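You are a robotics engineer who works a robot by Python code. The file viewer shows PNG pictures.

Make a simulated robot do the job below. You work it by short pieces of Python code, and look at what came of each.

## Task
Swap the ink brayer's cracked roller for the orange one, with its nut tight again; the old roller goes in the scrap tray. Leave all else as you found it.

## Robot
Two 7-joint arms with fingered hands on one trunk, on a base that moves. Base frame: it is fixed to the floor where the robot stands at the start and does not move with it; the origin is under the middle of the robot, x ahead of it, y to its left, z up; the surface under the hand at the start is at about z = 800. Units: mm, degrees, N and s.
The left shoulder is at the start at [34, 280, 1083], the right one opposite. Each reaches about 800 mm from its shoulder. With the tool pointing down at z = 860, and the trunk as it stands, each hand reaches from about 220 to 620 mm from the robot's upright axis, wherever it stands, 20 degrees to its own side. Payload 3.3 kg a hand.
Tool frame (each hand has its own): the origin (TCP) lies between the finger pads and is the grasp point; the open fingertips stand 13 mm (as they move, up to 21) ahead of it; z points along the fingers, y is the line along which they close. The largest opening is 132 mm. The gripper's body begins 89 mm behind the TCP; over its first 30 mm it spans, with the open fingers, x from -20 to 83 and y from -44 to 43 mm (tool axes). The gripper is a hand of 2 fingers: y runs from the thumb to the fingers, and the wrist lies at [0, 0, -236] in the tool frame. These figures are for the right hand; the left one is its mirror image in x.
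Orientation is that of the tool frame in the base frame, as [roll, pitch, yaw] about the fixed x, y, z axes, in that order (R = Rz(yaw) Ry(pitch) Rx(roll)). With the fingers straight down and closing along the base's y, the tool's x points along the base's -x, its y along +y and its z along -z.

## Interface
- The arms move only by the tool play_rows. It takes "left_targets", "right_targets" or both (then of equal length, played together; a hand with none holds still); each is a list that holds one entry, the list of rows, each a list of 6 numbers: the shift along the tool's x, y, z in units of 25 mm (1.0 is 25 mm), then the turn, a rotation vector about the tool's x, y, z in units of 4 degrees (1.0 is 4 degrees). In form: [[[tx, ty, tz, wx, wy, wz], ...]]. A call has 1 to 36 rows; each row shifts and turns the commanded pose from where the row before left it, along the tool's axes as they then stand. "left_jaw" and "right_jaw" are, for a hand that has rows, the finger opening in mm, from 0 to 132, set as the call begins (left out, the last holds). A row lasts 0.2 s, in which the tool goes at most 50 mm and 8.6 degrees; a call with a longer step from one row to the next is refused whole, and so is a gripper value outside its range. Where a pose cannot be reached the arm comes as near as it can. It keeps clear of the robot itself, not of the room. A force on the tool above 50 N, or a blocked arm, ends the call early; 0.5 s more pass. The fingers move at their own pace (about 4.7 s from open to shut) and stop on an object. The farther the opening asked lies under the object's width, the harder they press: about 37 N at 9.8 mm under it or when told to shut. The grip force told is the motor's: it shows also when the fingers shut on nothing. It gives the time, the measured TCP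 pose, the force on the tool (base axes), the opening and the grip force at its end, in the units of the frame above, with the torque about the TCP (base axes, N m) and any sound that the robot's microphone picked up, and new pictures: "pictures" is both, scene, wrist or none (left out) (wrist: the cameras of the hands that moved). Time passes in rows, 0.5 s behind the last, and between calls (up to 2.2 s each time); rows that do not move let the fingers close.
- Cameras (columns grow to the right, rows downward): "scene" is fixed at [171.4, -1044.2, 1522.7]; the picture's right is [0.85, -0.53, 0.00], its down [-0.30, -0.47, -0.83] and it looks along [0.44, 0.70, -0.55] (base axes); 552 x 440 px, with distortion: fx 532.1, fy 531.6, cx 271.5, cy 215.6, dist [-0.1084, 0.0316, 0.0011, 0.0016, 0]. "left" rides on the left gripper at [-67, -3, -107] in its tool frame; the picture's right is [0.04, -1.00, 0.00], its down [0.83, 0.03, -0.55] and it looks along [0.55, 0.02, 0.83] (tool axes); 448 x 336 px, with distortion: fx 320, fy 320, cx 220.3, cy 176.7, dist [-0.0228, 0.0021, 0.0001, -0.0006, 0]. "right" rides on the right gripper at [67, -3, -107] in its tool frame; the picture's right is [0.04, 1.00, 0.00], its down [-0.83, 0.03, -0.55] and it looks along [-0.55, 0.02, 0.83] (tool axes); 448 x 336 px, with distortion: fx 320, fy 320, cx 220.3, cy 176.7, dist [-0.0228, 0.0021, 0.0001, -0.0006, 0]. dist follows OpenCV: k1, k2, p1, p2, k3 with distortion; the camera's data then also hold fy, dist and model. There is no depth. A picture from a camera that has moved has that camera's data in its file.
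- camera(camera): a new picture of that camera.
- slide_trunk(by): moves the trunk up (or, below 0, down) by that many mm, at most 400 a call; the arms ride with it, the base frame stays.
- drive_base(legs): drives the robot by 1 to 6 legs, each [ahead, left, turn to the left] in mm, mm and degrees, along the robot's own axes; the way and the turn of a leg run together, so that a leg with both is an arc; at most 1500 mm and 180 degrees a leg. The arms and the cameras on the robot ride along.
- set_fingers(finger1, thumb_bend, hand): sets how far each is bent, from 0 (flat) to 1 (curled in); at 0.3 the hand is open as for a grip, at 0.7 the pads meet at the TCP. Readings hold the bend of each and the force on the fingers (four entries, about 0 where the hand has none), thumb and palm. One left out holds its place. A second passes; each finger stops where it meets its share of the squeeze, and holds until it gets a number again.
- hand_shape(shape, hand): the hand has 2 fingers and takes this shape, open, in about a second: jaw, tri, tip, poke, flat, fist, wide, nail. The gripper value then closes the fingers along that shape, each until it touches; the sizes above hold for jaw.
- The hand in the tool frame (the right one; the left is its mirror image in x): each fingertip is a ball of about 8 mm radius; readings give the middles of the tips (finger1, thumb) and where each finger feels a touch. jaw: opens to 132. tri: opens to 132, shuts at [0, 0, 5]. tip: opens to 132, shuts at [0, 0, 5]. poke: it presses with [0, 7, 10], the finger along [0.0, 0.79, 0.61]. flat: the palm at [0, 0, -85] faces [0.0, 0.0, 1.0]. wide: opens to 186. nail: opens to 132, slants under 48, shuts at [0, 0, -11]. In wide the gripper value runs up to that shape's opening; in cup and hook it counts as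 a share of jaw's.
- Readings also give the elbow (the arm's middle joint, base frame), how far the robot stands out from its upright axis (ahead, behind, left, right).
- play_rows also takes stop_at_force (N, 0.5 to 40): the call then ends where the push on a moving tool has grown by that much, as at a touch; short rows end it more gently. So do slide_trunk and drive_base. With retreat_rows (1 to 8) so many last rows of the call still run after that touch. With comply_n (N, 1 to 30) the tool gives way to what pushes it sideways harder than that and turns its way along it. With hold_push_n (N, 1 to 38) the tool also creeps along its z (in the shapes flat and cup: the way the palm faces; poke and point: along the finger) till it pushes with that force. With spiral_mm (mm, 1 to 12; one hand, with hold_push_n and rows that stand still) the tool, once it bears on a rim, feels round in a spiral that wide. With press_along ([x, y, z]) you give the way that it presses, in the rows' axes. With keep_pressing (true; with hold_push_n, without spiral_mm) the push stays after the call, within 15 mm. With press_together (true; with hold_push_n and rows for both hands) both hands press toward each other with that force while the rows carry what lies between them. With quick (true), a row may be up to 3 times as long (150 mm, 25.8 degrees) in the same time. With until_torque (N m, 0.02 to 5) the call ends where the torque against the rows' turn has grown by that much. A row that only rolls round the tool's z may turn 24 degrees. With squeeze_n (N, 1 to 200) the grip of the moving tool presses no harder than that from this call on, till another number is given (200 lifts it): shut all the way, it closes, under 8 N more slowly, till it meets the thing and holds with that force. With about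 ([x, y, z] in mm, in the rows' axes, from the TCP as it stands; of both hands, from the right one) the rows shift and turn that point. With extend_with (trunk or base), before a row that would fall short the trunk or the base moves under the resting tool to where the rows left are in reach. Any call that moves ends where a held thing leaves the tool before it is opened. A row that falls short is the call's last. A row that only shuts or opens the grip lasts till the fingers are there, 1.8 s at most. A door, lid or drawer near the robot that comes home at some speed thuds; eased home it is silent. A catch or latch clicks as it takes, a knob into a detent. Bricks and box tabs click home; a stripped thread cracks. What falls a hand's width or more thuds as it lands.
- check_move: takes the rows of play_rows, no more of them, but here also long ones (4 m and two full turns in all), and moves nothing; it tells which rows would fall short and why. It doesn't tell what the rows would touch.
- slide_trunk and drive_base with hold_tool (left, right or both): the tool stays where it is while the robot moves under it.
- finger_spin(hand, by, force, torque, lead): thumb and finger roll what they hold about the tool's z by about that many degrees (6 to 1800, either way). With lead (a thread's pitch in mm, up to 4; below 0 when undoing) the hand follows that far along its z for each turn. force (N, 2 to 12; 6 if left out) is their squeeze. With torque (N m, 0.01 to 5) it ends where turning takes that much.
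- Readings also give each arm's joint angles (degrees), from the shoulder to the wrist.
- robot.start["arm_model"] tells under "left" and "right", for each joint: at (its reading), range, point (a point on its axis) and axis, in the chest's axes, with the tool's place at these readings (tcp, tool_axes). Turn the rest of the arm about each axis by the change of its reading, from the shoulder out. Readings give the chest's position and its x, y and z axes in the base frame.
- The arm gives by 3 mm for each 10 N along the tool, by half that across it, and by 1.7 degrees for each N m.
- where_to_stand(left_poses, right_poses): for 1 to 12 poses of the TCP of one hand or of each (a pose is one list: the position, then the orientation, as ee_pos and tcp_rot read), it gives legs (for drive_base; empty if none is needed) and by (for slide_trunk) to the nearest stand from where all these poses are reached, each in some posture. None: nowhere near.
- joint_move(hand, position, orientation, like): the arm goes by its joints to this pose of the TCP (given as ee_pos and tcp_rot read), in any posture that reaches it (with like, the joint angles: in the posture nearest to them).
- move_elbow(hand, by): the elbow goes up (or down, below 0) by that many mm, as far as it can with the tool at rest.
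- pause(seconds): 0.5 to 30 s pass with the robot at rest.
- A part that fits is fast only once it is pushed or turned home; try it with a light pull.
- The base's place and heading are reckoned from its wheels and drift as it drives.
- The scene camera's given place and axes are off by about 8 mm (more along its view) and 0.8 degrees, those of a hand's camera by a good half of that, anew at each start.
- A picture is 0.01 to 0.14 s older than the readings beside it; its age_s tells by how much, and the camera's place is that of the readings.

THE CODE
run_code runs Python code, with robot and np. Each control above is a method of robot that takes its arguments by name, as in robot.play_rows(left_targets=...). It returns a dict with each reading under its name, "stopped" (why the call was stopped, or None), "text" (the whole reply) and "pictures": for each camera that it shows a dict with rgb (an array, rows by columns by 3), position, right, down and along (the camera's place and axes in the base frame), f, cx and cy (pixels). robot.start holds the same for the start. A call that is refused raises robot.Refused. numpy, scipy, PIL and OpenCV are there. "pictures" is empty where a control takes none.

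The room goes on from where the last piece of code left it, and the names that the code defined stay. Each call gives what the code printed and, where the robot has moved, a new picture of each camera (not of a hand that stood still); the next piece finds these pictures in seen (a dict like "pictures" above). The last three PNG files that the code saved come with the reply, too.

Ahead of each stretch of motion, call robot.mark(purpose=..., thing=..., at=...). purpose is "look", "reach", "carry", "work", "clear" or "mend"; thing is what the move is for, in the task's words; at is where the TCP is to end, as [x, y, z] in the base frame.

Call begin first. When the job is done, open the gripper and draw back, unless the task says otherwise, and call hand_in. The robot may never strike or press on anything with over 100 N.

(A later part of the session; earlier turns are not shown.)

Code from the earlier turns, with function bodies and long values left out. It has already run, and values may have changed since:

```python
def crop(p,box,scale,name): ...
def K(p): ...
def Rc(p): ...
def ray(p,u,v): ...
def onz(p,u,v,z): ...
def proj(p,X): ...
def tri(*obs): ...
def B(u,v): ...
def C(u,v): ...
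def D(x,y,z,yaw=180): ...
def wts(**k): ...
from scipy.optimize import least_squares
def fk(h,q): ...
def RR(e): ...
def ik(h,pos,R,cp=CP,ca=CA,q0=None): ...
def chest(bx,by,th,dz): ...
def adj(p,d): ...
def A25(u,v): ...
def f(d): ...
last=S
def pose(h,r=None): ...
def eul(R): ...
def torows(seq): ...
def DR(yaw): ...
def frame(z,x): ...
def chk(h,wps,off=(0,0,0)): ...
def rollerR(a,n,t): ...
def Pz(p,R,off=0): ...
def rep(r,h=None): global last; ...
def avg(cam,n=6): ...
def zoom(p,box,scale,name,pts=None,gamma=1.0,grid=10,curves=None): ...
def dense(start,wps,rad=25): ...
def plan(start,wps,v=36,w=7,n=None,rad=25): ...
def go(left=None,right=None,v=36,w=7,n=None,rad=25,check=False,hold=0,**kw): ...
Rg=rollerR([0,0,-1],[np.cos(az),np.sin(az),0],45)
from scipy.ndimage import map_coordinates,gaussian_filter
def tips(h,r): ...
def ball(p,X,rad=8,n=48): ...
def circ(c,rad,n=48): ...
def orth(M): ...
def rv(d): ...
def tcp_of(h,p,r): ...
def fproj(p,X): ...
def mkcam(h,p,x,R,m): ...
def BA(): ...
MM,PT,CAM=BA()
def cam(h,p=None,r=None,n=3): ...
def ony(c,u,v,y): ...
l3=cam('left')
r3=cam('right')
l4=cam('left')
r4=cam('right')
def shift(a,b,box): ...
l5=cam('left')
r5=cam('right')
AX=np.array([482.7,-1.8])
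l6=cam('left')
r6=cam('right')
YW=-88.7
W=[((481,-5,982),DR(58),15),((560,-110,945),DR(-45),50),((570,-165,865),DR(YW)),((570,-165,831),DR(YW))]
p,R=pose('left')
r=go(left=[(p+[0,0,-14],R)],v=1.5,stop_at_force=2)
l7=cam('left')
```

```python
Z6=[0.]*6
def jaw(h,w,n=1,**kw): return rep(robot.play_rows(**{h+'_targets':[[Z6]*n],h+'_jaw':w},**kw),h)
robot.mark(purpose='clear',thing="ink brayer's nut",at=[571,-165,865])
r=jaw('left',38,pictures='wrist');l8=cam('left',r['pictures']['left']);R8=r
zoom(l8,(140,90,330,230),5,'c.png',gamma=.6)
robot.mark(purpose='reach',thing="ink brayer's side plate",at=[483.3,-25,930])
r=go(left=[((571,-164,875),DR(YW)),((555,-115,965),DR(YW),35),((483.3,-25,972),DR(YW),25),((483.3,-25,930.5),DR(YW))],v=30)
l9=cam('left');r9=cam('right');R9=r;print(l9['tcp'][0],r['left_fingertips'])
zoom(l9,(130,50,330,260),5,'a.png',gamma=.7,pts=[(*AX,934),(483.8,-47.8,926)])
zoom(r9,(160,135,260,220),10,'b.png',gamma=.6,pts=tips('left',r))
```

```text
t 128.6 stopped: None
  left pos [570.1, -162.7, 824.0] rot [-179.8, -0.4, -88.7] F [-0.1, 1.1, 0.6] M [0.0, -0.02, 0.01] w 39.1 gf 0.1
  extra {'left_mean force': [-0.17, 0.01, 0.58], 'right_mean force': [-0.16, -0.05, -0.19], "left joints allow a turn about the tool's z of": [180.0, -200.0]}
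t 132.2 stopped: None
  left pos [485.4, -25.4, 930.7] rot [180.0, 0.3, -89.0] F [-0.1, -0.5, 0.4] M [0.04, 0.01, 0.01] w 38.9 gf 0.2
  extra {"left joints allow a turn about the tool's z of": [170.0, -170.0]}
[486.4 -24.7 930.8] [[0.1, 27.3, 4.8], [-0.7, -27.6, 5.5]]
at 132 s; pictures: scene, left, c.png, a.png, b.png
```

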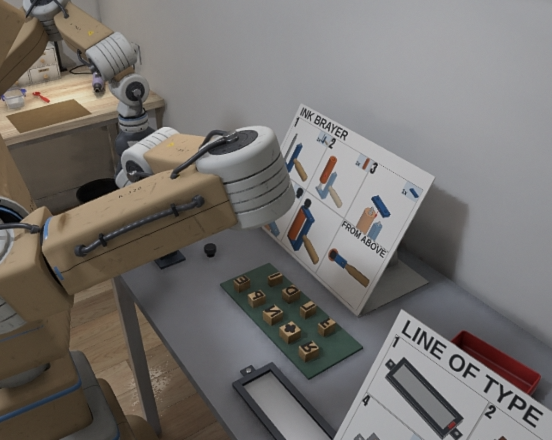

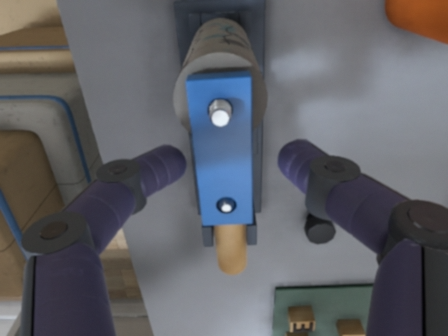

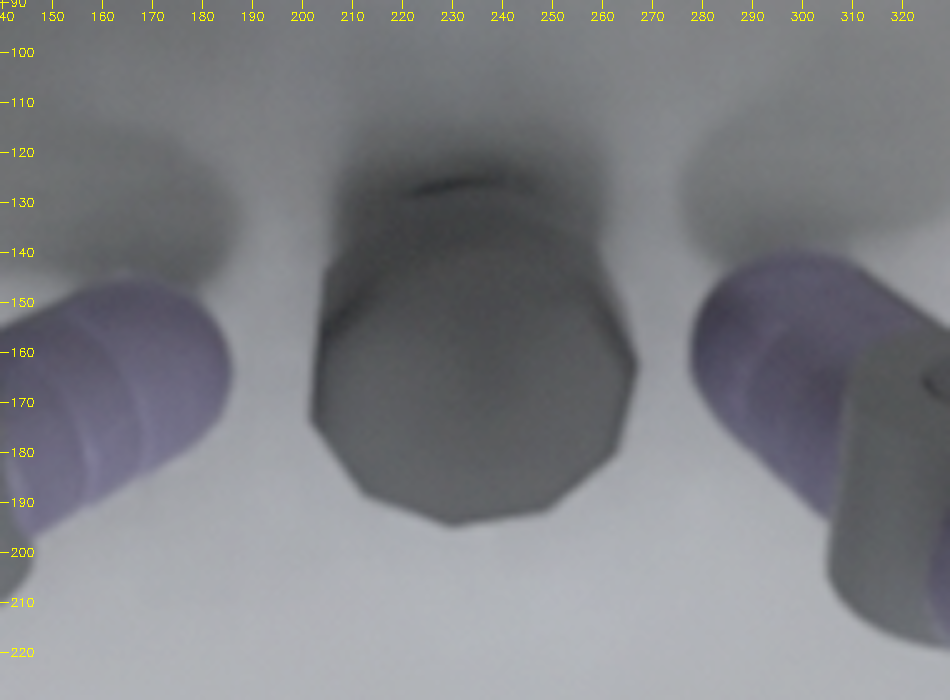

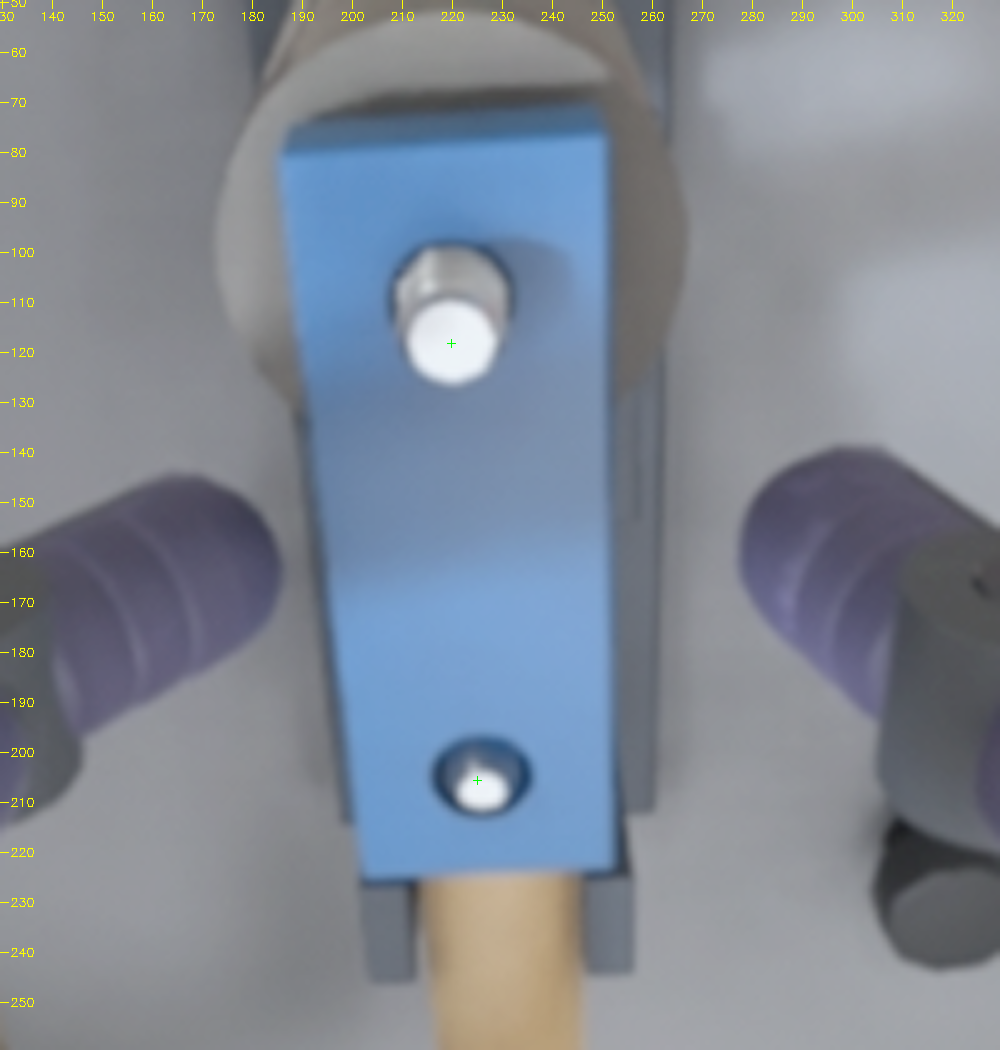

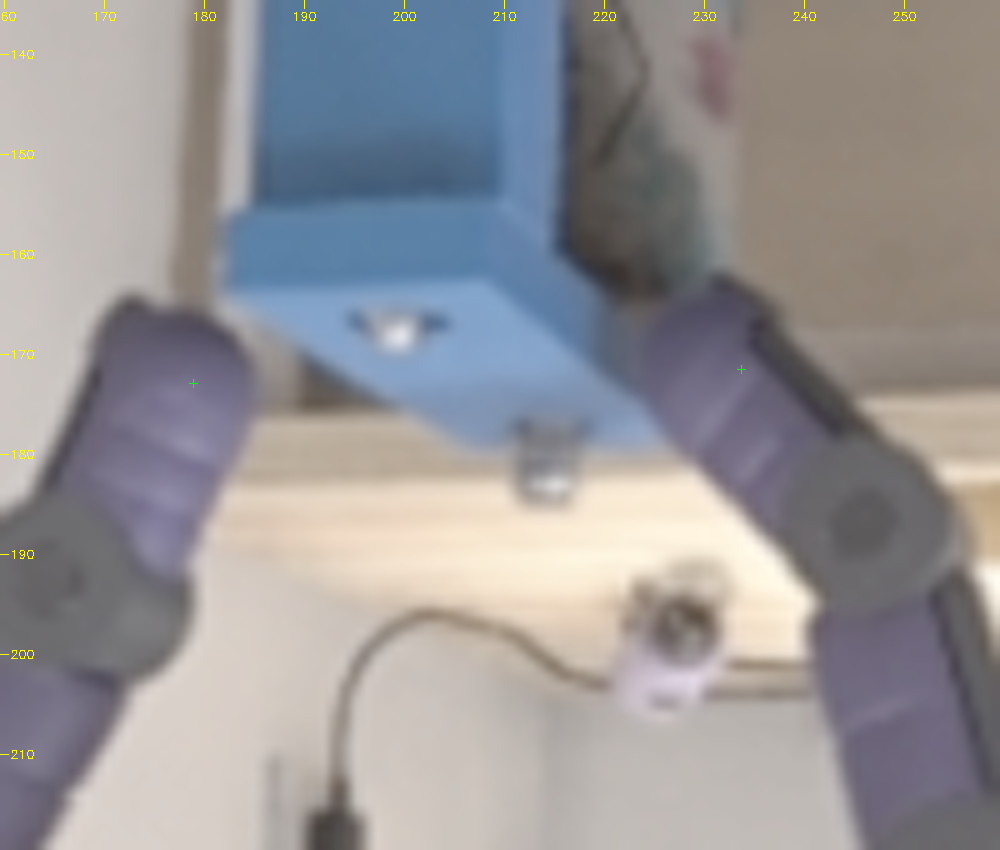

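```python
def rel(h,d,R=None,**kw):
    p,R0=pose(h);return go(**{h:[(p+np.array(d,float),R0 if R is None else R)]},**kw)
print('holes',onz(l9,219.8,109.5,926),onz(l9,226,204.8,926),'stud',onz(l9,220,118,933.5),'pin',onz(l9,226,207.7,927.5))
print('corners',[onz(l9,u,v,926) for u,v in [(185.7,80.5),(251,76.5),(202,225.3),(253,223.5)]])
print('hole widths',onz(l9,232.3,109,926)-onz(l9,207.5,110,926),onz(l9,236,204.5,926)-onz(l9,216,205,926),'stud',onz(l9,230.7,109,928)-onz(l9,209,110,928),'roller',onz(l9,267,97,916),onz(l9,172.5,101,916))
r=rel('left',[-3.0,0,-0.8],n=1,hold=4,left_jaw=0,squeeze_n=12)
l10=cam('left');r10=cam('right');R10=r;print(l10['tcp'][0],r['left_fingertips'])
zoom(l10,(130,50,330,260),5,'a.png',gamma=.7,pts=[(*AX,934),(483.8,-47.8,926)])
if r['left_grip_force']>6 and 20<r['left_grip_width']<26:
    robot.mark(purpose='carry',thing="ink brayer's side plate",at=[570,-100,814])
    r=rel('left',[0,0,22],v=4,stop_at_force=8)
    l11=cam('left');r11=cam('right');R11=r;print(l11['tcp'][0])
    zoom(l11,(130,50,330,260),5,'b.png',gamma=.7)
    zoom(r11,(160,135,260,220),10,'c.png',gamma=.6)
```

```text
holes [482.7  -1.6 926. ] [484.3 -47.3 926. ] stud [482.8  -1.9 933.5] pin [484.2 -47.8 927.5]
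corners [array([470.7,   9.7, 926. ]), array([494.2,  10.5, 926. ]), array([472.6, -59.5, 926. ]), array([496.9, -58.9, 926. ])]
hole widths [9.4 0.2 0. ] [9.1 0.1 0. ] stud [8.1 0.2 0. ] roller [501.6  -0.7 916. ] [463.4  -1.4 916. ]
t 133.7 stopped: None
  left pos [483.8, -25.0, 931.7] rot [179.9, 0.5, -89.0] F [-0.2, -0.9, -0.2] M [-0.02, 0.02, -0.01] w 20.8 gf 12.0
  extra {'left_mean force': [0.21, -0.14, 0.42], 'left_touch': [[-0.1, 12.2, 4.5], [-0.5, -10.2, 3.5]], 'right_mean force': [-0.2, -0.02, -0.18], "left joints allow a turn about the tool's z of": [170.0, -170.0]}
[484.2 -25.3 931. ] [[0.0, 18.8, 4.3], [-0.2, -16.3, 4.1]]
t 135.6 stopped: None
  left pos [481.6, -26.7, 952.1] rot [180.0, 0.4, -89.1] F [0.3, -1.0, -0.3] M [0.01, -0.02, 0.0] w 20.8 gf 12.3
  extra {'left_touch': [[0.5, 12.8, 5.3], [0.0, -10.6, 3.9]], "left joints allow a turn about the tool's z of": [180.0, -170.0]}
[481.8 -26.3 952.5]
at 136 s; pictures: scene, left, a.png, b.png, c.png
```

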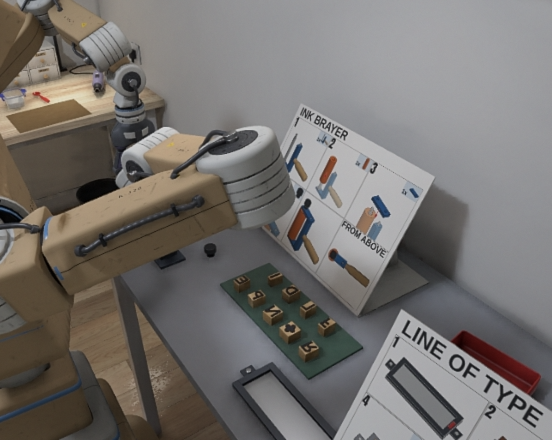

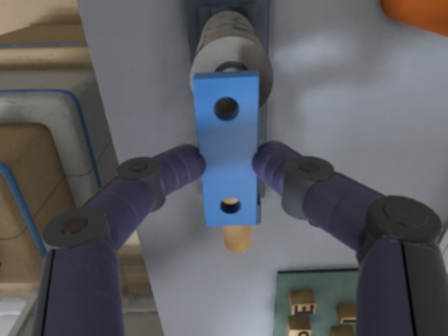

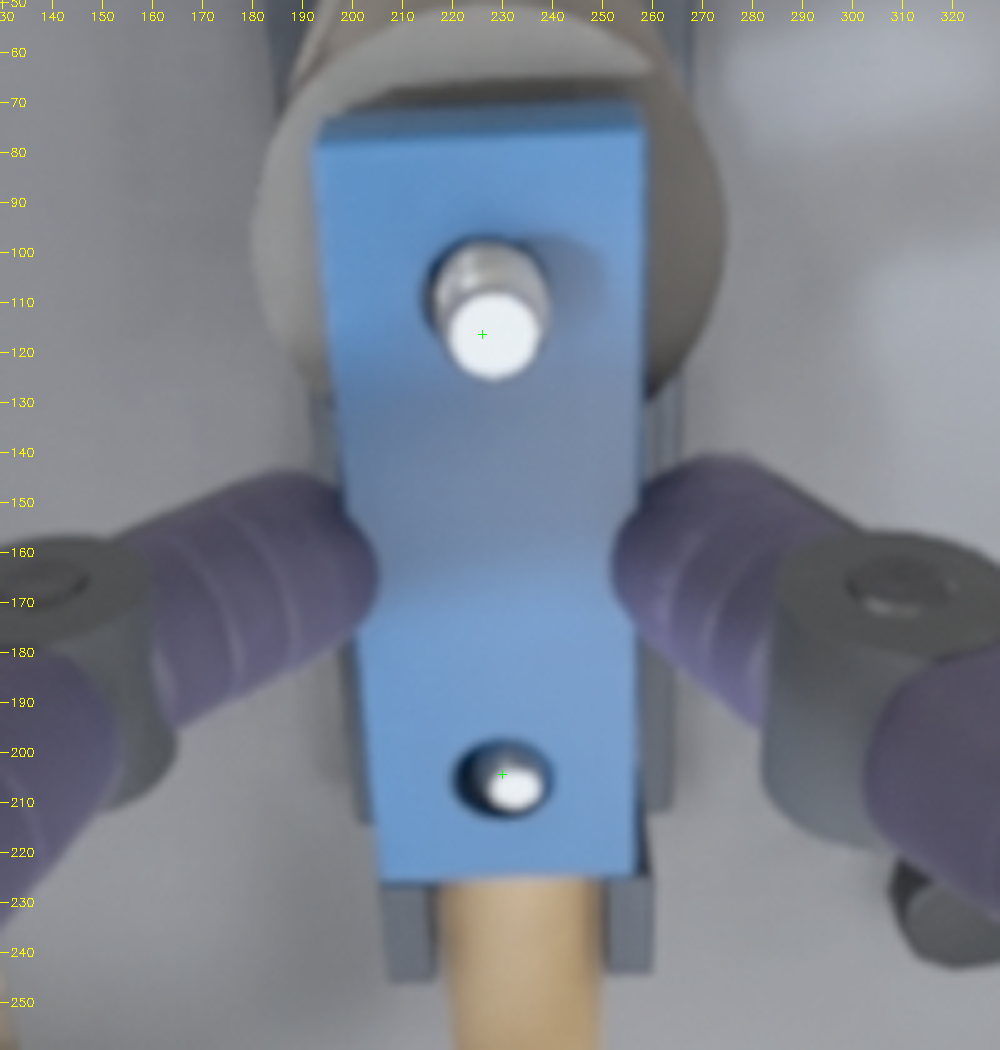

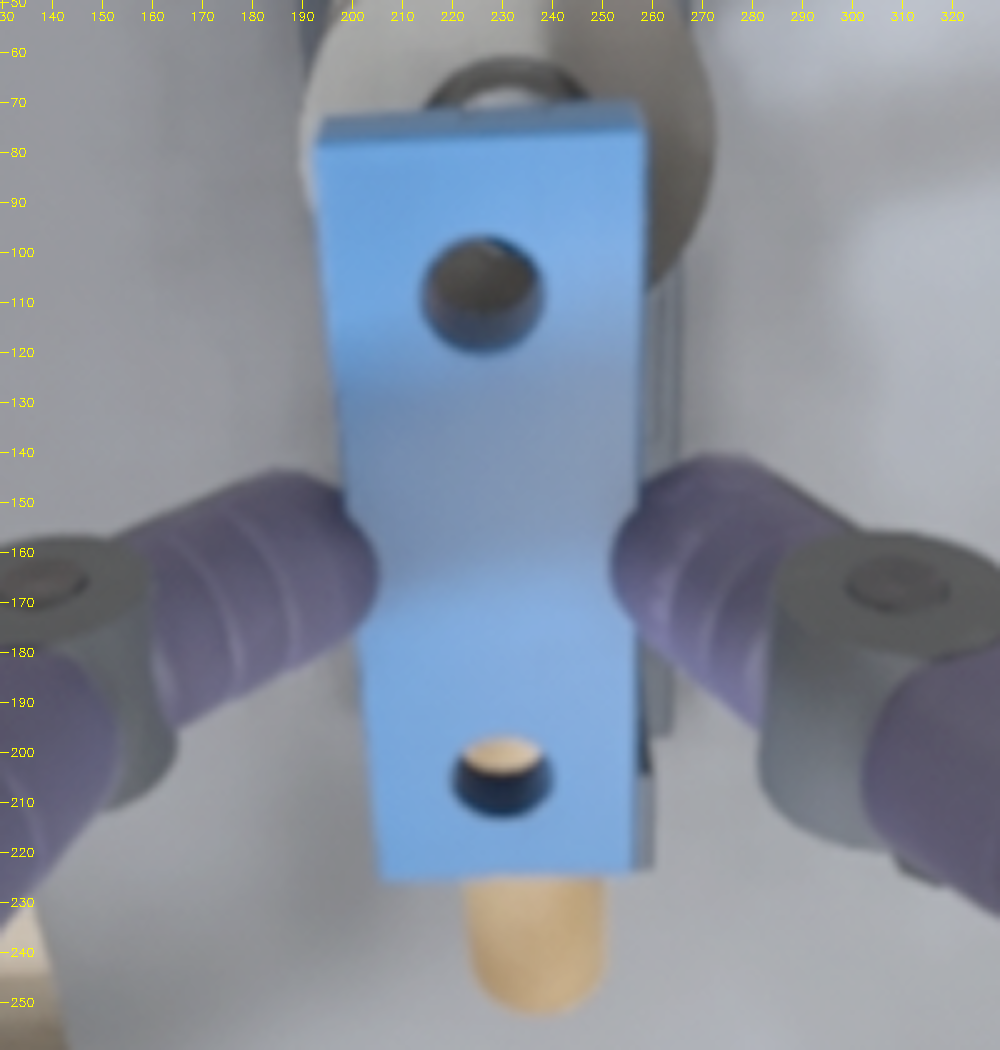

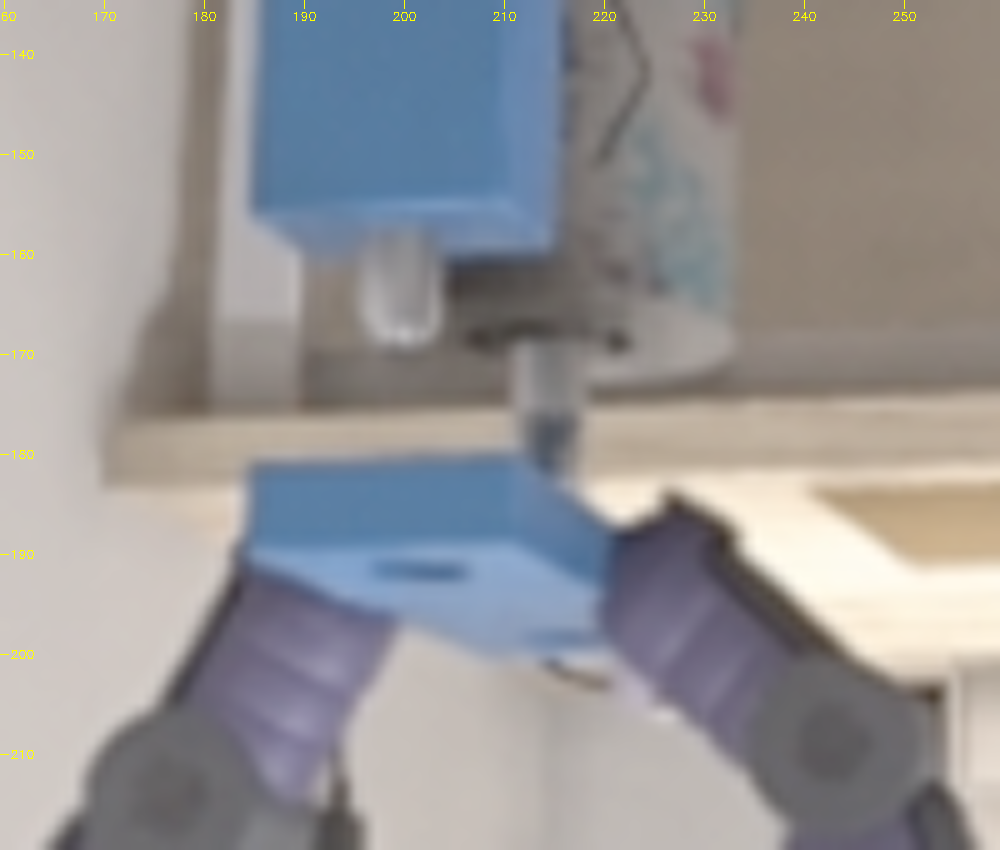

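```python
r=go(left=[((500,-42,966),DR(YW),15),((566,-96,962),DR(YW),30),((570,-100,880),DR(YW)),((570,-100,821),DR(YW))],v=28)
r=rel('left',[0,0,-13],v=1.5,stop_at_force=2)
l12=cam('left');R12=r;print(l12['tcp'][0],r['left_finger forces'])
r12=cam('right')
zoom(l12,(130,50,330,260),5,'a.png',gamma=.7)
zoom(r12,(160,135,260,220),10,'b.png',gamma=.6,curves=[circ((*AX,916),19)])
```

```text
t 138.3 stopped: None
  left pos [570.5, -98.5, 818.9] rot [179.9, 0.2, -88.6] F [-0.2, -0.2, 0.4] M [0.02, 0.01, 0.02] w 20.8 gf 11.5
  extra {'left_touch': [[-0.4, 12.8, 4.5], [0.2, -10.7, 4.2]], "left joints allow a turn about the tool's z of": [170.0, -200.0]}
t 140.2 stopped: stopped in row 7 (left hand): the force on the tool changed by as much as was asked; the commanded pose now lies on the row's line, as far along as the tool got
  left pos [569.8, -99.3, 814.2] rot [179.9, 0.2, -88.6] F [-0.4, -1.1, 0.7] M [0.01, 0.04, 0.04] w 20.5 gf 11.7
  extra {'left_touch': [[0.1, 13.7, 6.3], [0.2, -11.4, 3.6]], "left joints allow a turn about the tool's z of": [170.0, -200.0], 'stopped in row 7 (left hand)': "the force on the tool changed by as much as was asked; the commanded pose now lies on the row's line, as far along as the tool got"}
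[570.5 -99.4 814.7] [12.5, 0.1, 0.0, 0.0, 10.9, 0.0]
at 140 s; pictures: scene, left, a.png, b.png
```

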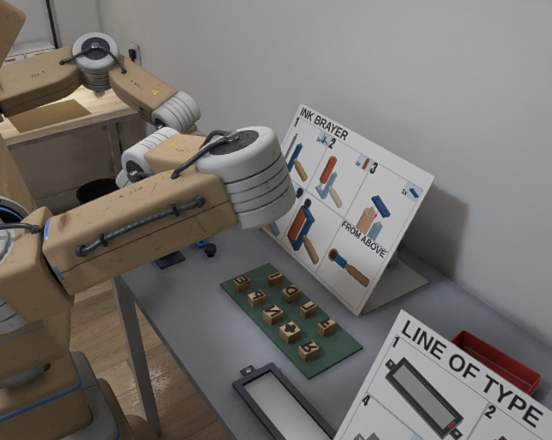

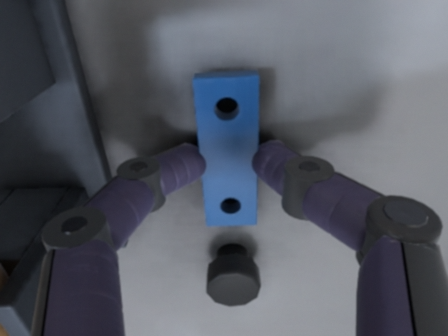

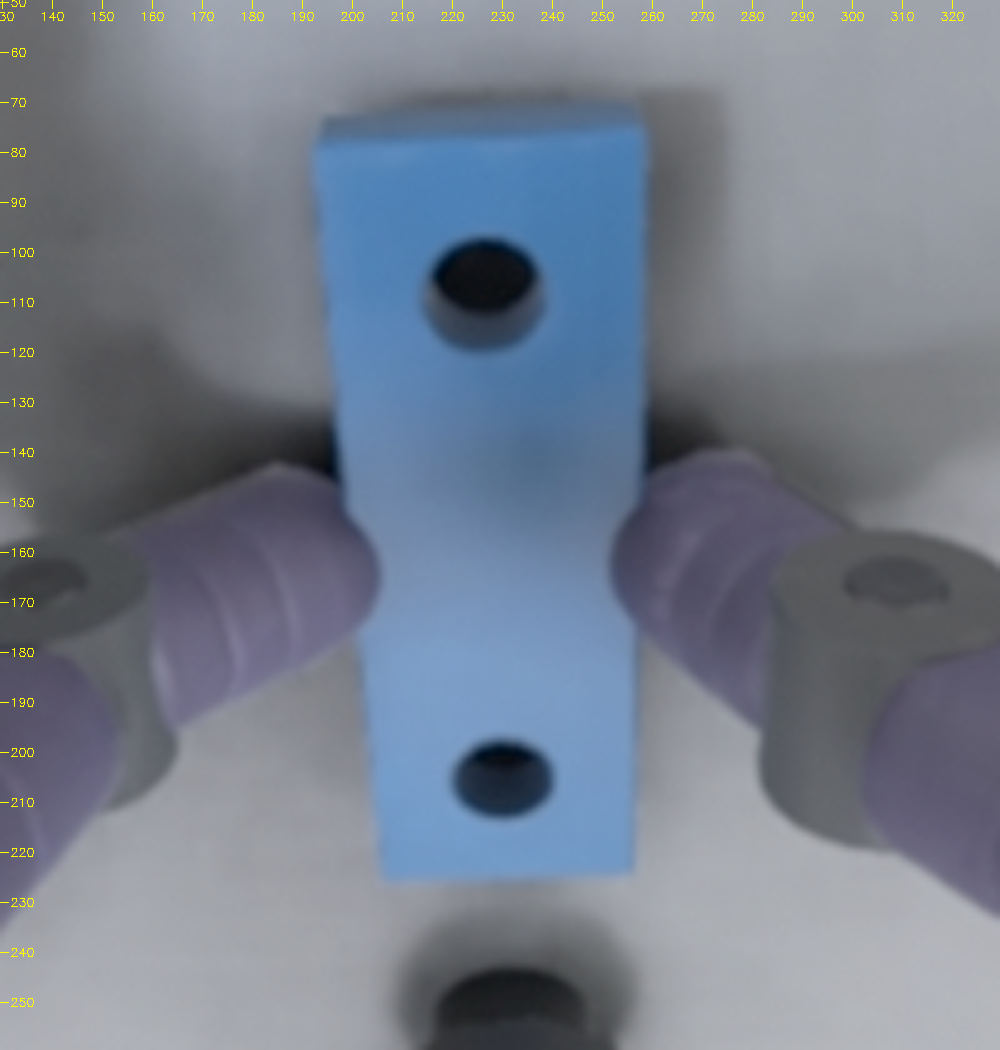

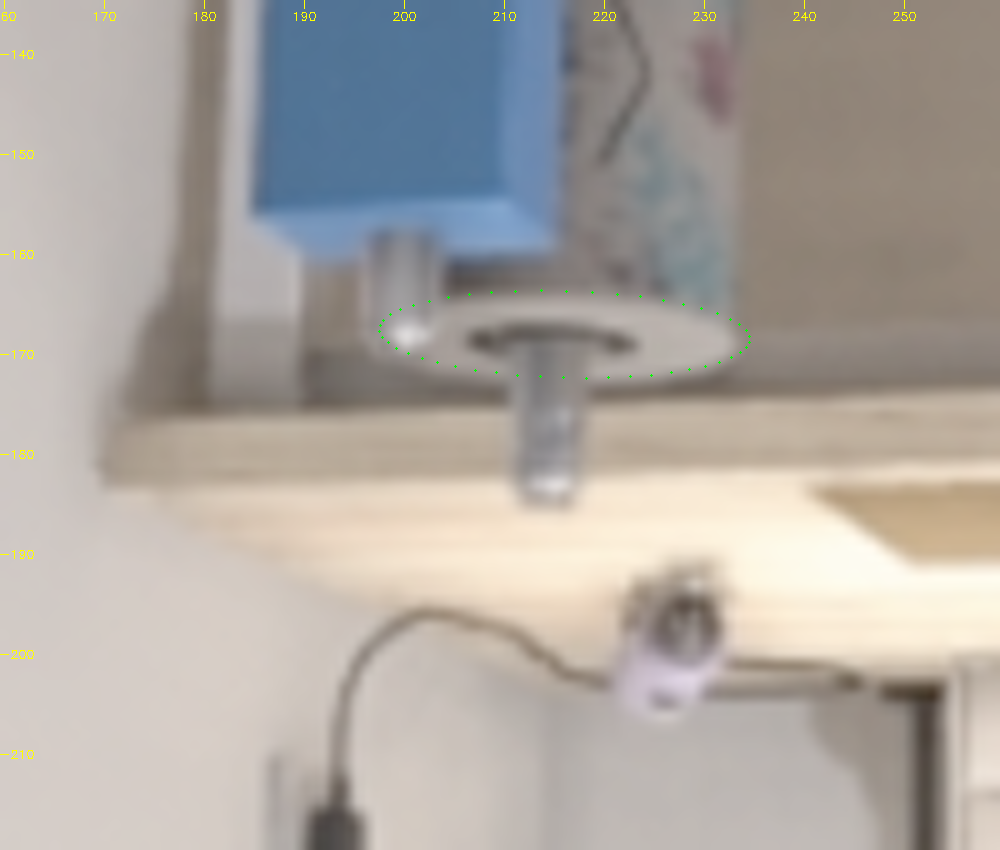

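```python
EST={}
def est(h):
    e=EST.get(h)
    return e[1] if e and e[0] is last else pose(h)
def setest(h,c): EST[h]=(last,c['tcp'])
def go(left=None,right=None,v=36,w=7,n=None,rad=25,check=False,hold=0,**kw):
    W={h:x for h,x in(('left',left),('right',right)) if x}
    if n is None: n=max(len(plan(est(h),x,v,w,None,rad))-1 for h,x in W.items())
    a={h+'_targets':[torows(plan(est(h),x,v,w,n,rad))+[[0.]*6]*hold] for h,x in W.items()}
    if check: print(n,'rows:',robot.check_move(**a)['text']);return
    return rep(robot.play_rows(**a,**kw),list(W)[0] if len(W)==1 else None)
def rel(h,d,R=None,**kw):
    p,R0=est(h);return go(**{h:[(p+np.array(d,float),R0 if R is None else R)]},**kw)
setest('left',l12);setest('right',r12)
print('fork',tri((l9,203.3,246),(CAM['r2'],189.7,51.3)),tri((l9,212.8,246),(CAM['r2'],181,52.3)))
G=np.array([*AX,894])-5*Rg[:,2];print(G)
WL=[((573,-99,845),DR(YW)),((608,-70,935),DR(YW),30),((611.4,24,935),DR(YW))]
WR=[(G-65*Rg[:,2],Rg,30),(G,Rg)]
go(left=WL,right=WR,v=26,check=True)
print(chk('right',[(G,Rg),(G+[0,0,135],Rg),((432,-195,1030),Rg)]))
```

```text
fork (array([ 466.7, -132.1,  868.1]), [0.4, 0.4]) (array([ 473.4, -132.1,  868. ]), [0.2, 0.2])
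[481.8  -5.2 897.5]
10 rows: every row is in reach
left fingertips at the last pose, as now bent (base frame): [[593.0, 24.0, 929.0], [628.0, 25.0, 930.0]]
right fingertips at the last pose, as now bent (base frame): [[447.0, 8.0, 894.0], [520.0, -11.0, 894.0]]
right hand would fall short: row 2, 3 (row 2: the arm would meet the other arm; short by 17.0 mm and 0.0 degrees; another posture of the arm reaches the last pose; with extend_with the robot looks for a place from which the rows are in reach)
right fingertips at the last pose, as now bent (base frame): [[396.0, -181.0, 1027.0], [470.0, -201.0, 1027.0]]
at 140 s; pictures: scene
```

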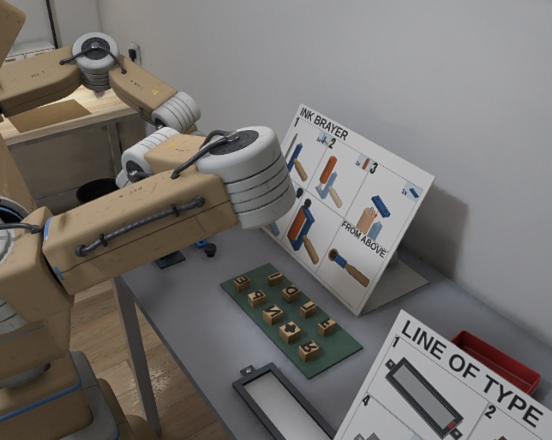

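```python
robot.mark(purpose='clear',thing="ink brayer's side plate",at=[573,-99,845])
r=jaw('left',56,pictures='wrist');l13=cam('left',r['pictures']['left']);R13=r
zoom(l13,(130,50,330,320),4,'c.png',gamma=.7)
setest('left',l13);setest('right',r12)
robot.mark(purpose='reach',thing="cracked roller",at=[float(x) for x in G])
r=go(left=WL,right=WR,v=22)
l14=cam('left');r14=cam('right');R14=r;setest('left',l14);setest('right',r14);print(l14['tcp'][0],r14['tcp'][0],tips('right',r).mean(0))
zoom(l14,(0,0,448,336),2.5,'a.png',gamma=.7,curves=[circ((611.4,24.1,901),19),circ((*AX,916),19)],grid=20)
zoom(r14,(100,30,340,290),4,'b.png',gamma=.6,curves=[circ((*AX,916),19),circ((*AX,894),19)])
print(chk('right',[(G+[0,0,135],Rg),((432,-195,1030),Rg)]))
```

```text
t 142.5 stopped: None
  left pos [569.8, -98.9, 814.2] rot [179.9, 0.2, -88.6] F [0.9, 0.0, 0.8] M [0.01, 0.05, 0.0] w 54.7 gf 0.2
  extra {'left_mean force': [0.04, -0.04, 1.05], 'left_touch': [[1.3, 34.7, 14.1], None], 'right_mean force': [-0.06, 0.07, 0.07], "left joints allow a turn about the tool's z of": [170.0, -200.0]}
t 145.8 stopped: None
  left pos [611.9, 24.0, 936.1] rot [179.9, -0.1, -88.6] F [0.7, 0.4, 0.3] M [0.04, 0.01, -0.02] w 56.6 gf 0.1
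  right pos [482.8, -3.6, 899.6] rot [-179.6, 45.0, -104.9] F [0.1, 0.0, 0.1] M [-0.02, 0.02, -0.02] w 59.2 gf 0.1
  extra {"left joints allow a turn about the tool's z of": [150.0, -210.0], "right joints allow a turn about the tool's z of": [140.0, -10.0]}
[611.8  24.5 935.5] [482.1  -4.6 899.2] [484.1  -0.5 895.9]
every row is in reach
right fingertips at the last pose, as now bent (base frame): [[396.0, -183.0, 1025.0], [470.0, -203.0, 1025.0]]
at 146 s; pictures: scene, right, left, c.png, a.png, b.png
```

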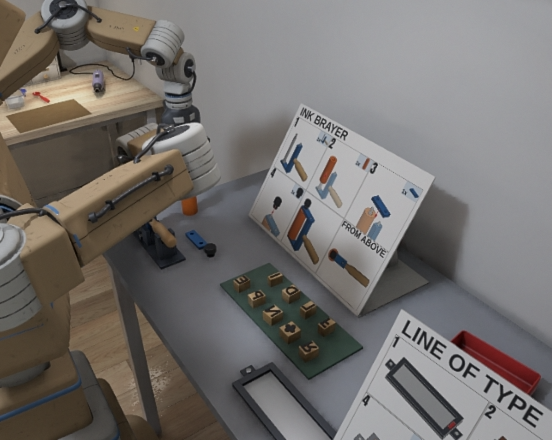

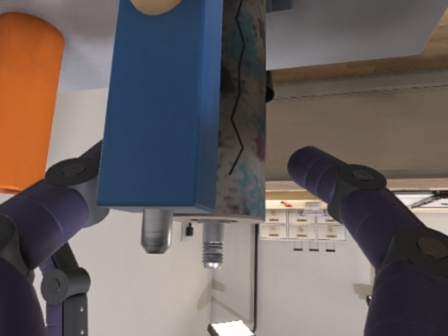

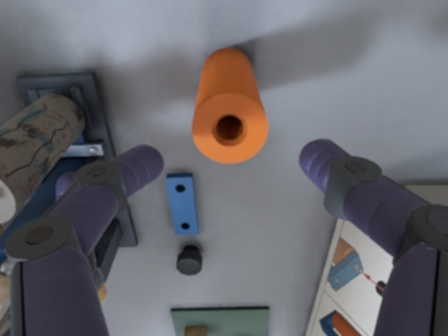

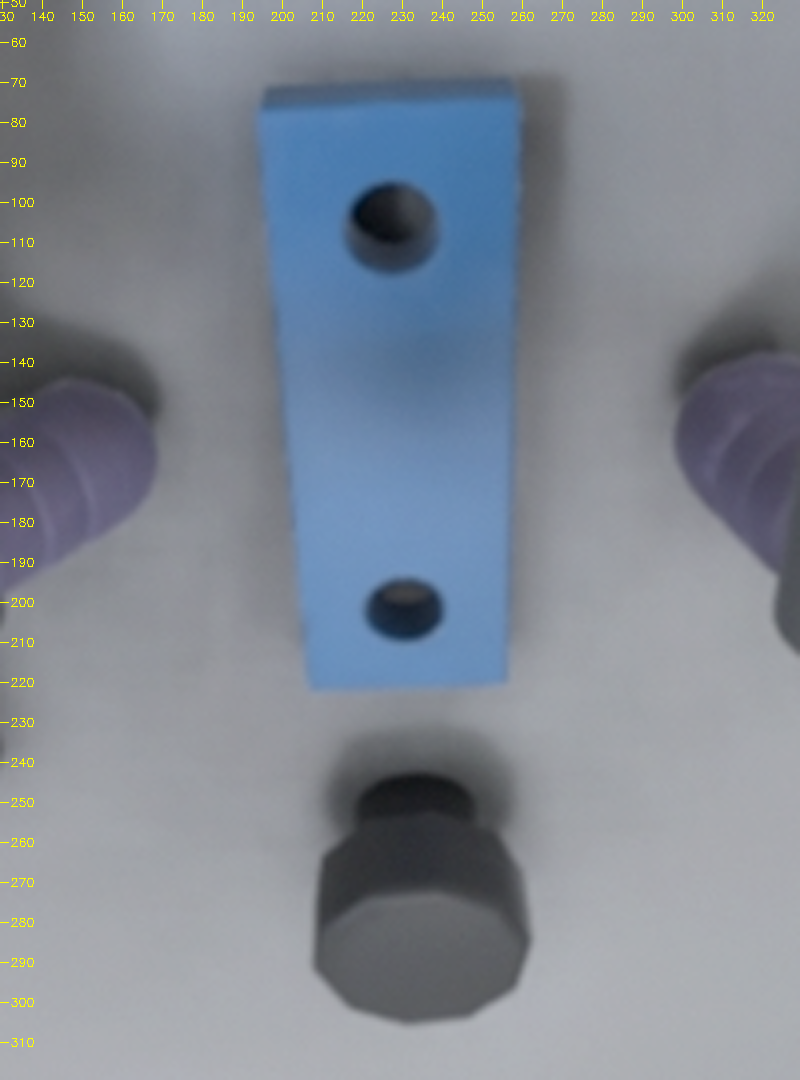

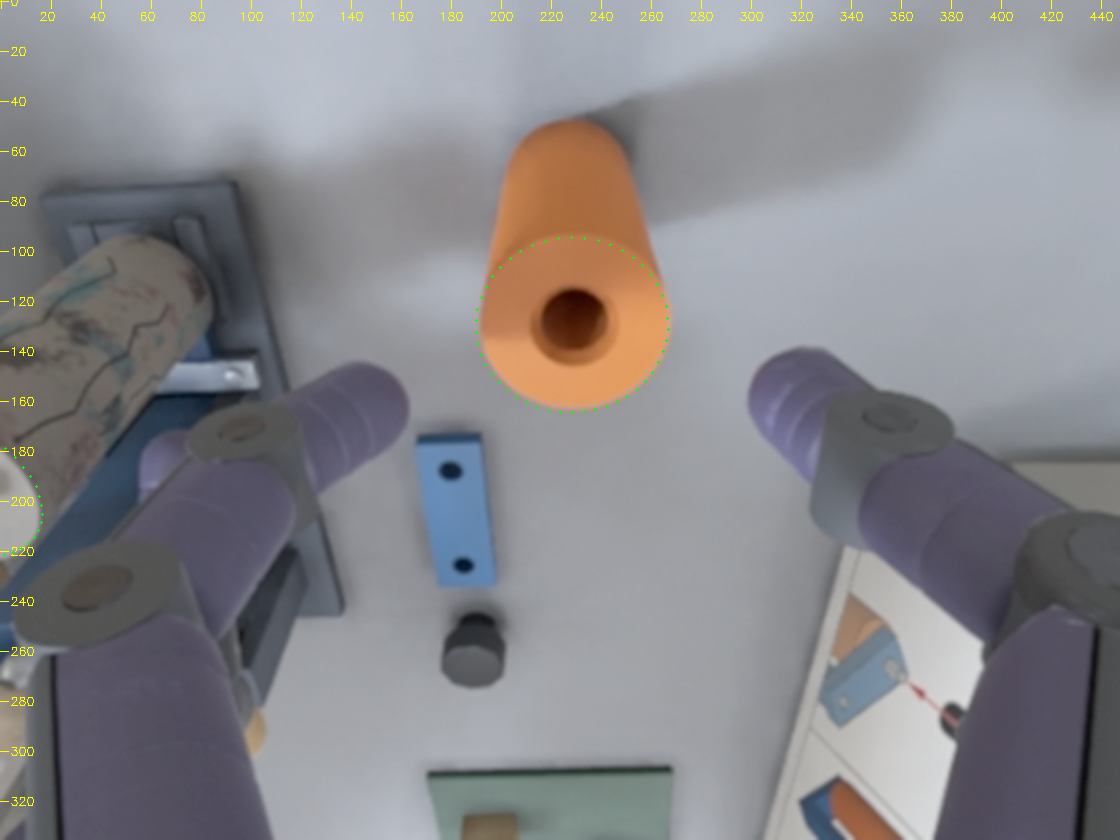

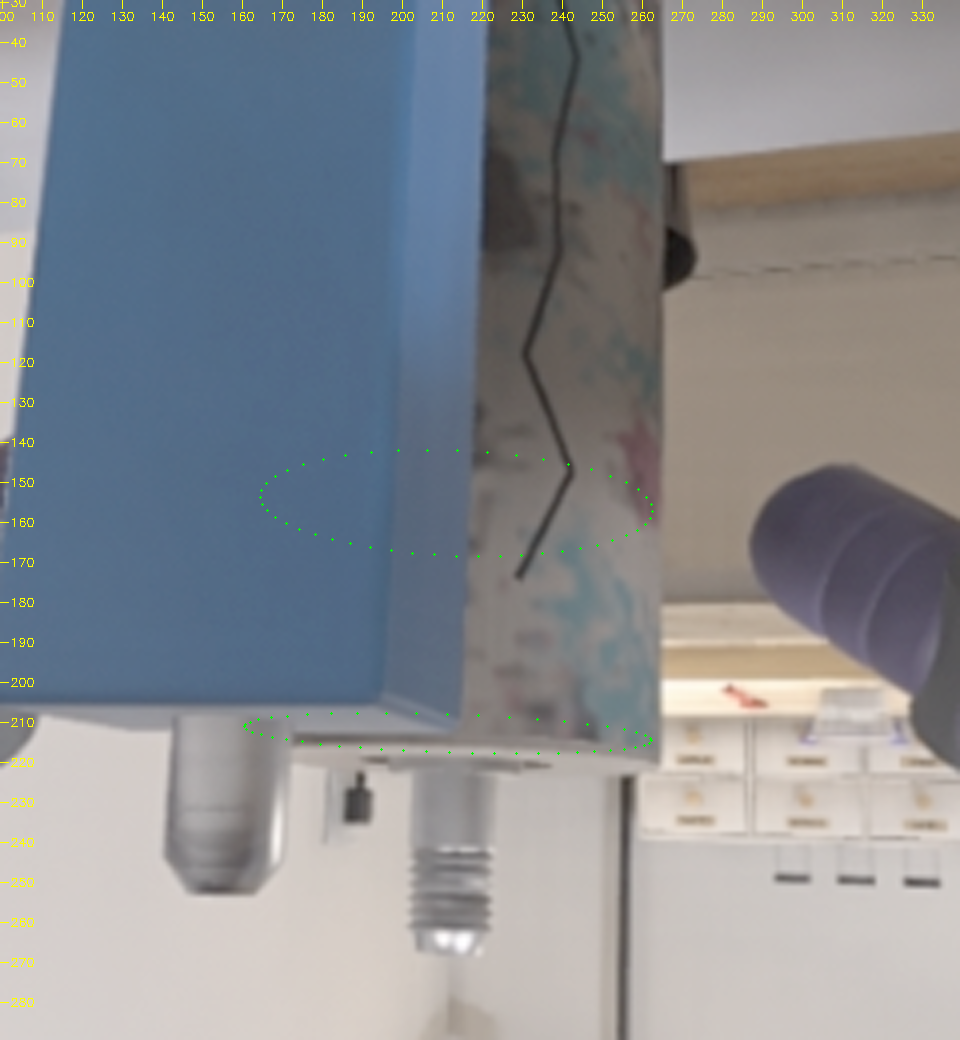

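```python
r=rel('right',[-0.8,0,0],n=1,hold=4,right_jaw=0,squeeze_n=28)
if r['right_grip_force']>15 and 32<r['right_grip_width']<40:
    robot.mark(purpose='carry',thing="cracked roller",at=[float(G[0]),float(G[1]),1032.])
    r=rel('right',[0,0,133],v=8,stop_at_force=10)
r15=cam('right');l15=cam('left');R15=r;setest('left',l14);setest('right',r15)
zoom(r15,(100,0,340,290),3,'b.png',gamma=.6)
zoom(l15,(0,0,448,336),2.5,'a.png',gamma=.7,grid=20)
```

```text
t 148.6 stopped: None
  right pos [480.7, -5.8, 898.9] rot [-179.7, 44.8, -104.8] F [-0.3, 0.4, -0.2] M [0.0, 0.02, 0.01] w 32.2 gf 28.3
  extra {'left_mean force': [-0.15, 0.15, 0.0], 'right_mean force': [0.15, 0.01, -0.08], 'right_touch': [[0.3, 19.2, 5.1], [0.2, -17.7, 4.5]], "right joints allow a turn about the tool's z of": [150.0, -10.0]}
t 154.6 stopped: None
  right pos [480.6, -5.6, 1031.2] rot [-179.6, 44.7, -104.8] F [-0.1, -0.2, -1.0] M [0.01, 0.01, 0.0] w 32.2 gf 28.2
  extra {'right_touch': [[0.2, 19.5, 5.6], [-0.3, -17.9, 3.6]], "right joints allow a turn about the tool's z of": [130.0, -30.0]}
at 155 s; pictures: scene, right, b.png, a.png
```

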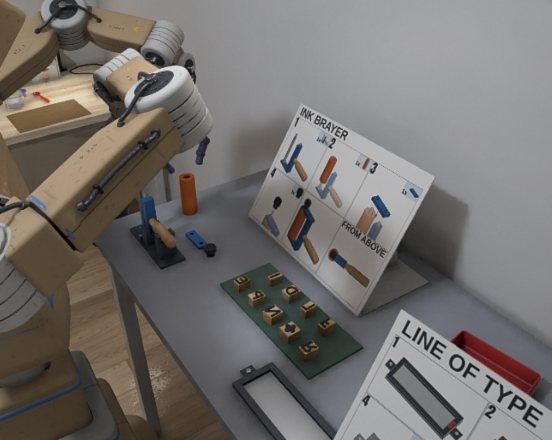

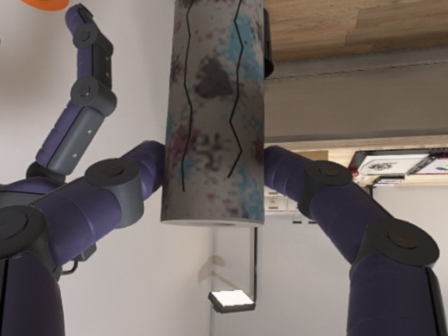

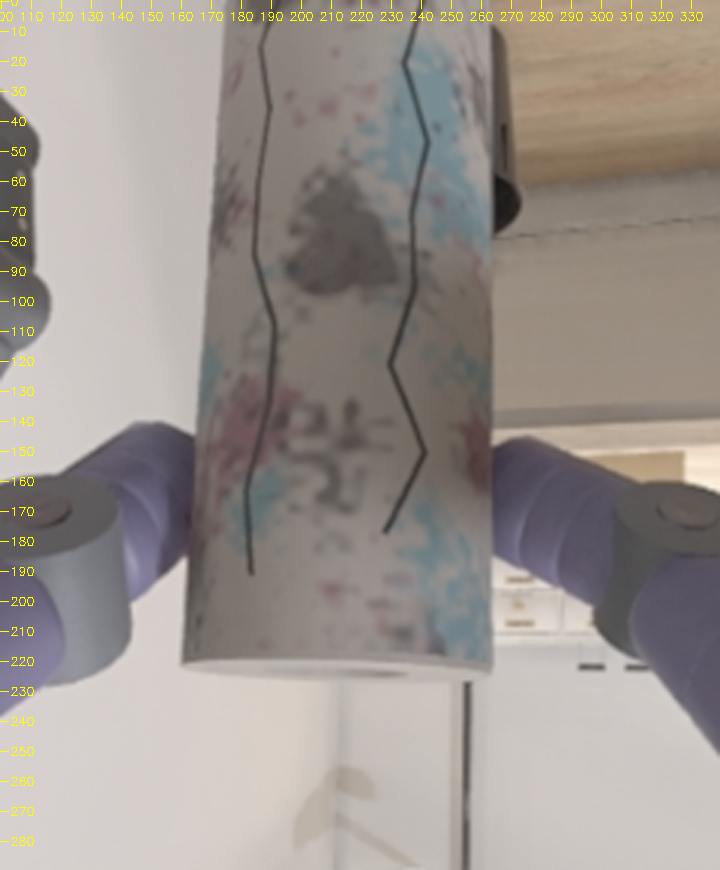

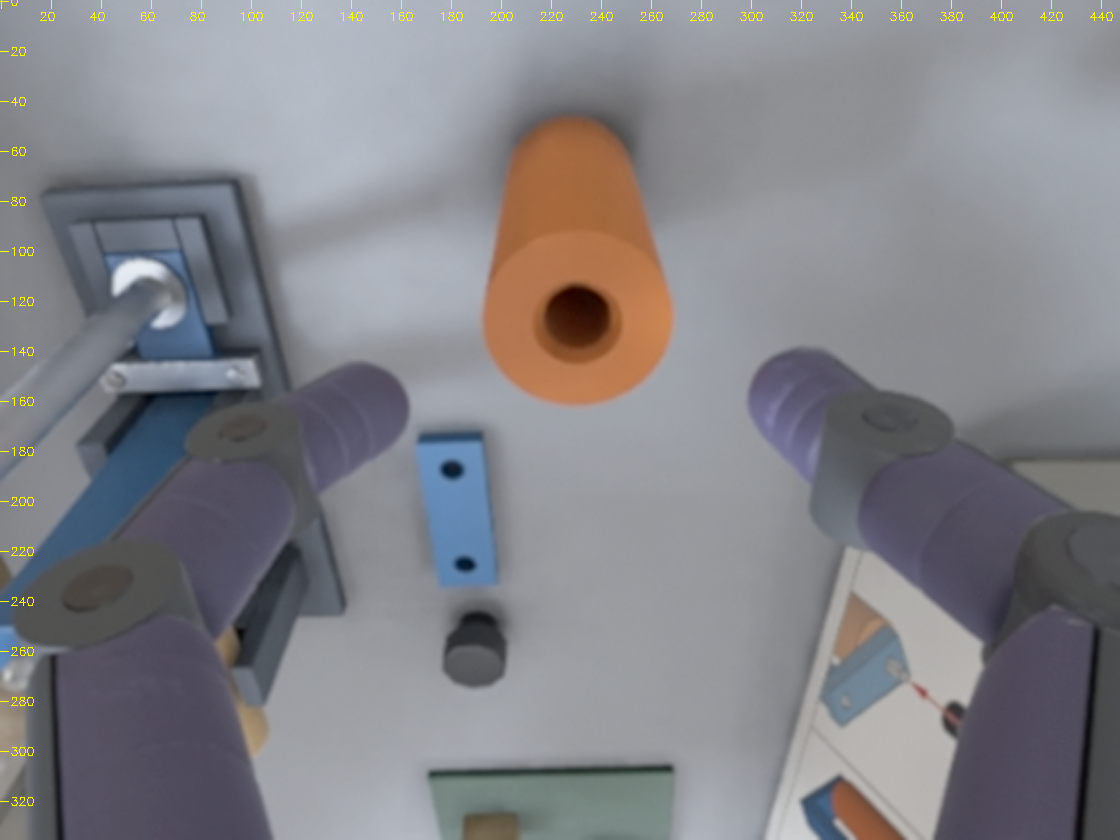

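```python
def fitcirc(c,ctr,rad,ang=(0,360),srch=4,fixr=False,sig=.8,verbose=True):
    im=gaussian_filter(c['rgb'].astype(float),(sig,sig,0));ctr=np.array(ctr,float)
    for it in range(3):
        t=np.radians(np.concatenate([np.arange(a,b,5) for a,b in np.reshape(ang,(-1,2))]));dirs=np.c_[np.cos(t),np.sin(t),0*t]
        uv=fproj(c,ctr+rad*dirs);nn=fproj(c,ctr+(rad+.5)*dirs)-uv;nn/=np.linalg.norm(nn,axis=1)[:,None]
        s=np.arange(-srch,srch+.01,.1);E=[]
        for a,n in zip(uv,nn):
            f=lambda o:np.array([map_coordinates(im[...,k],[a[1]+(s+o)*n[1],a[0]+(s+o)*n[0]],order=1) for k in range(3)])
            g=np.linalg.norm(f(.7)-f(-.7),axis=0);E.append(onz(c,*(a+s[g.argmax()]*n),ctr[2]))
        E=np.array(E)
        so=least_squares(lambda q:np.linalg.norm(E[:,:2]-q[:2],axis=1)-(rad if fixr else q[2]),[*ctr[:2],rad],loss='cauchy',f_scale=.2)
        ctr[:2]=so.x[:2];rad=so.x[2];srch=max(2,srch*.6)
    if verbose: print('circle',ctr.round(2).tolist(),'r',round(rad,2),'res',round(np.median(np.abs(so.fun)),2),'in tool',(c['tcp'][1].T@(ctr-c['tcp'][0])).round(2).tolist())
    return ctr,rad
oc,_=fitcirc(l14,(611.4,24.1,901),19);oc,_=fitcirc(l15,(611.4,24.1,901),19);fitcirc(l15,(*oc[:2],801),19,ang=(20,160),fixr=True)
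setest('left',l15);setest('right',r15)
a_=np.radians(92);Rp=rollerR([0,0,-1],[np.cos(a_),np.sin(a_),0],52)
WL=[((oc[0],oc[1],888),DR(YW))];WR=[((400,-180,1032),Rp)]
go(left=WL,right=WR,v=26,check=True)
robot.mark(purpose='reach',thing="orange roller",at=[float(oc[0]),float(oc[1]),888.])
r=go(left=WL,right=WR,v=26,left_jaw=52)
l16=cam('left');r16=cam('right');R16=r;setest('left',l16);print(l16['tcp'][0])
oc,_=fitcirc(l16,oc,19);fitcirc(l16,(*oc[:2],801),19,ang=(20,160),fixr=True)
zoom(l16,(130,30,330,260),4,'a.png',gamma=.7,curves=[circ(oc,19),circ((*oc[:2],801),19)])
zoom(r16,(40,0,200,150),6,'b.png',gamma=.6,pts=[(*AX,934)])
```

```text
circle [611.91, 24.96, 901.0] r 18.88 res 0.06 in tool [-0.46, -0.18, 34.55]
circle [612.26, 26.14, 901.0] r 18.71 res 0.05 in tool [-1.37, -0.79, 34.09]
circle [612.04, 25.57, 801.0] r 19.0 res 0.07 in tool [-1.03, -0.66, 134.09]
10 rows: every row is in reach
left fingertips at the last pose, as now bent (base frame): [[575.0, 25.0, 882.0], [648.0, 27.0, 883.0]]
right fingertips at the last pose, as now bent (base frame): [[377.0, -177.0, 1028.0], [423.0, -176.0, 1029.0]]
t 157.7 stopped: None
  left pos [612.0, 24.8, 887.9] rot [179.9, 0.0, -88.6] F [0.0, 0.1, 0.4] M [0.03, -0.02, 0.03] w 53.0 gf 0.0
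  right pos [398.2, -180.1, 1032.0] rot [179.6, 52.0, -88.1] F [0.9, 0.0, -1.1] M [-0.03, 0.02, 0.01] w 32.2 gf 27.8
  extra {'right_touch': [[0.5, 18.3, 5.5], [-0.2, -17.6, 4.1]], "left joints allow a turn about the tool's z of": [150.0, -210.0], "right joints allow a turn about the tool's z of": [150.0, -190.0]}
[611.8  24.9 888. ]
circle [612.2, 25.56, 901.0] r 18.91 res 0.05 in tool [-0.59, -0.36, -13.02]
circle [612.06, 25.28, 801.0] r 19.0 res 0.12 in tool [-0.44, -0.24, 86.98]
at 158 s; pictures: scene, right, left, a.png, b.png
```

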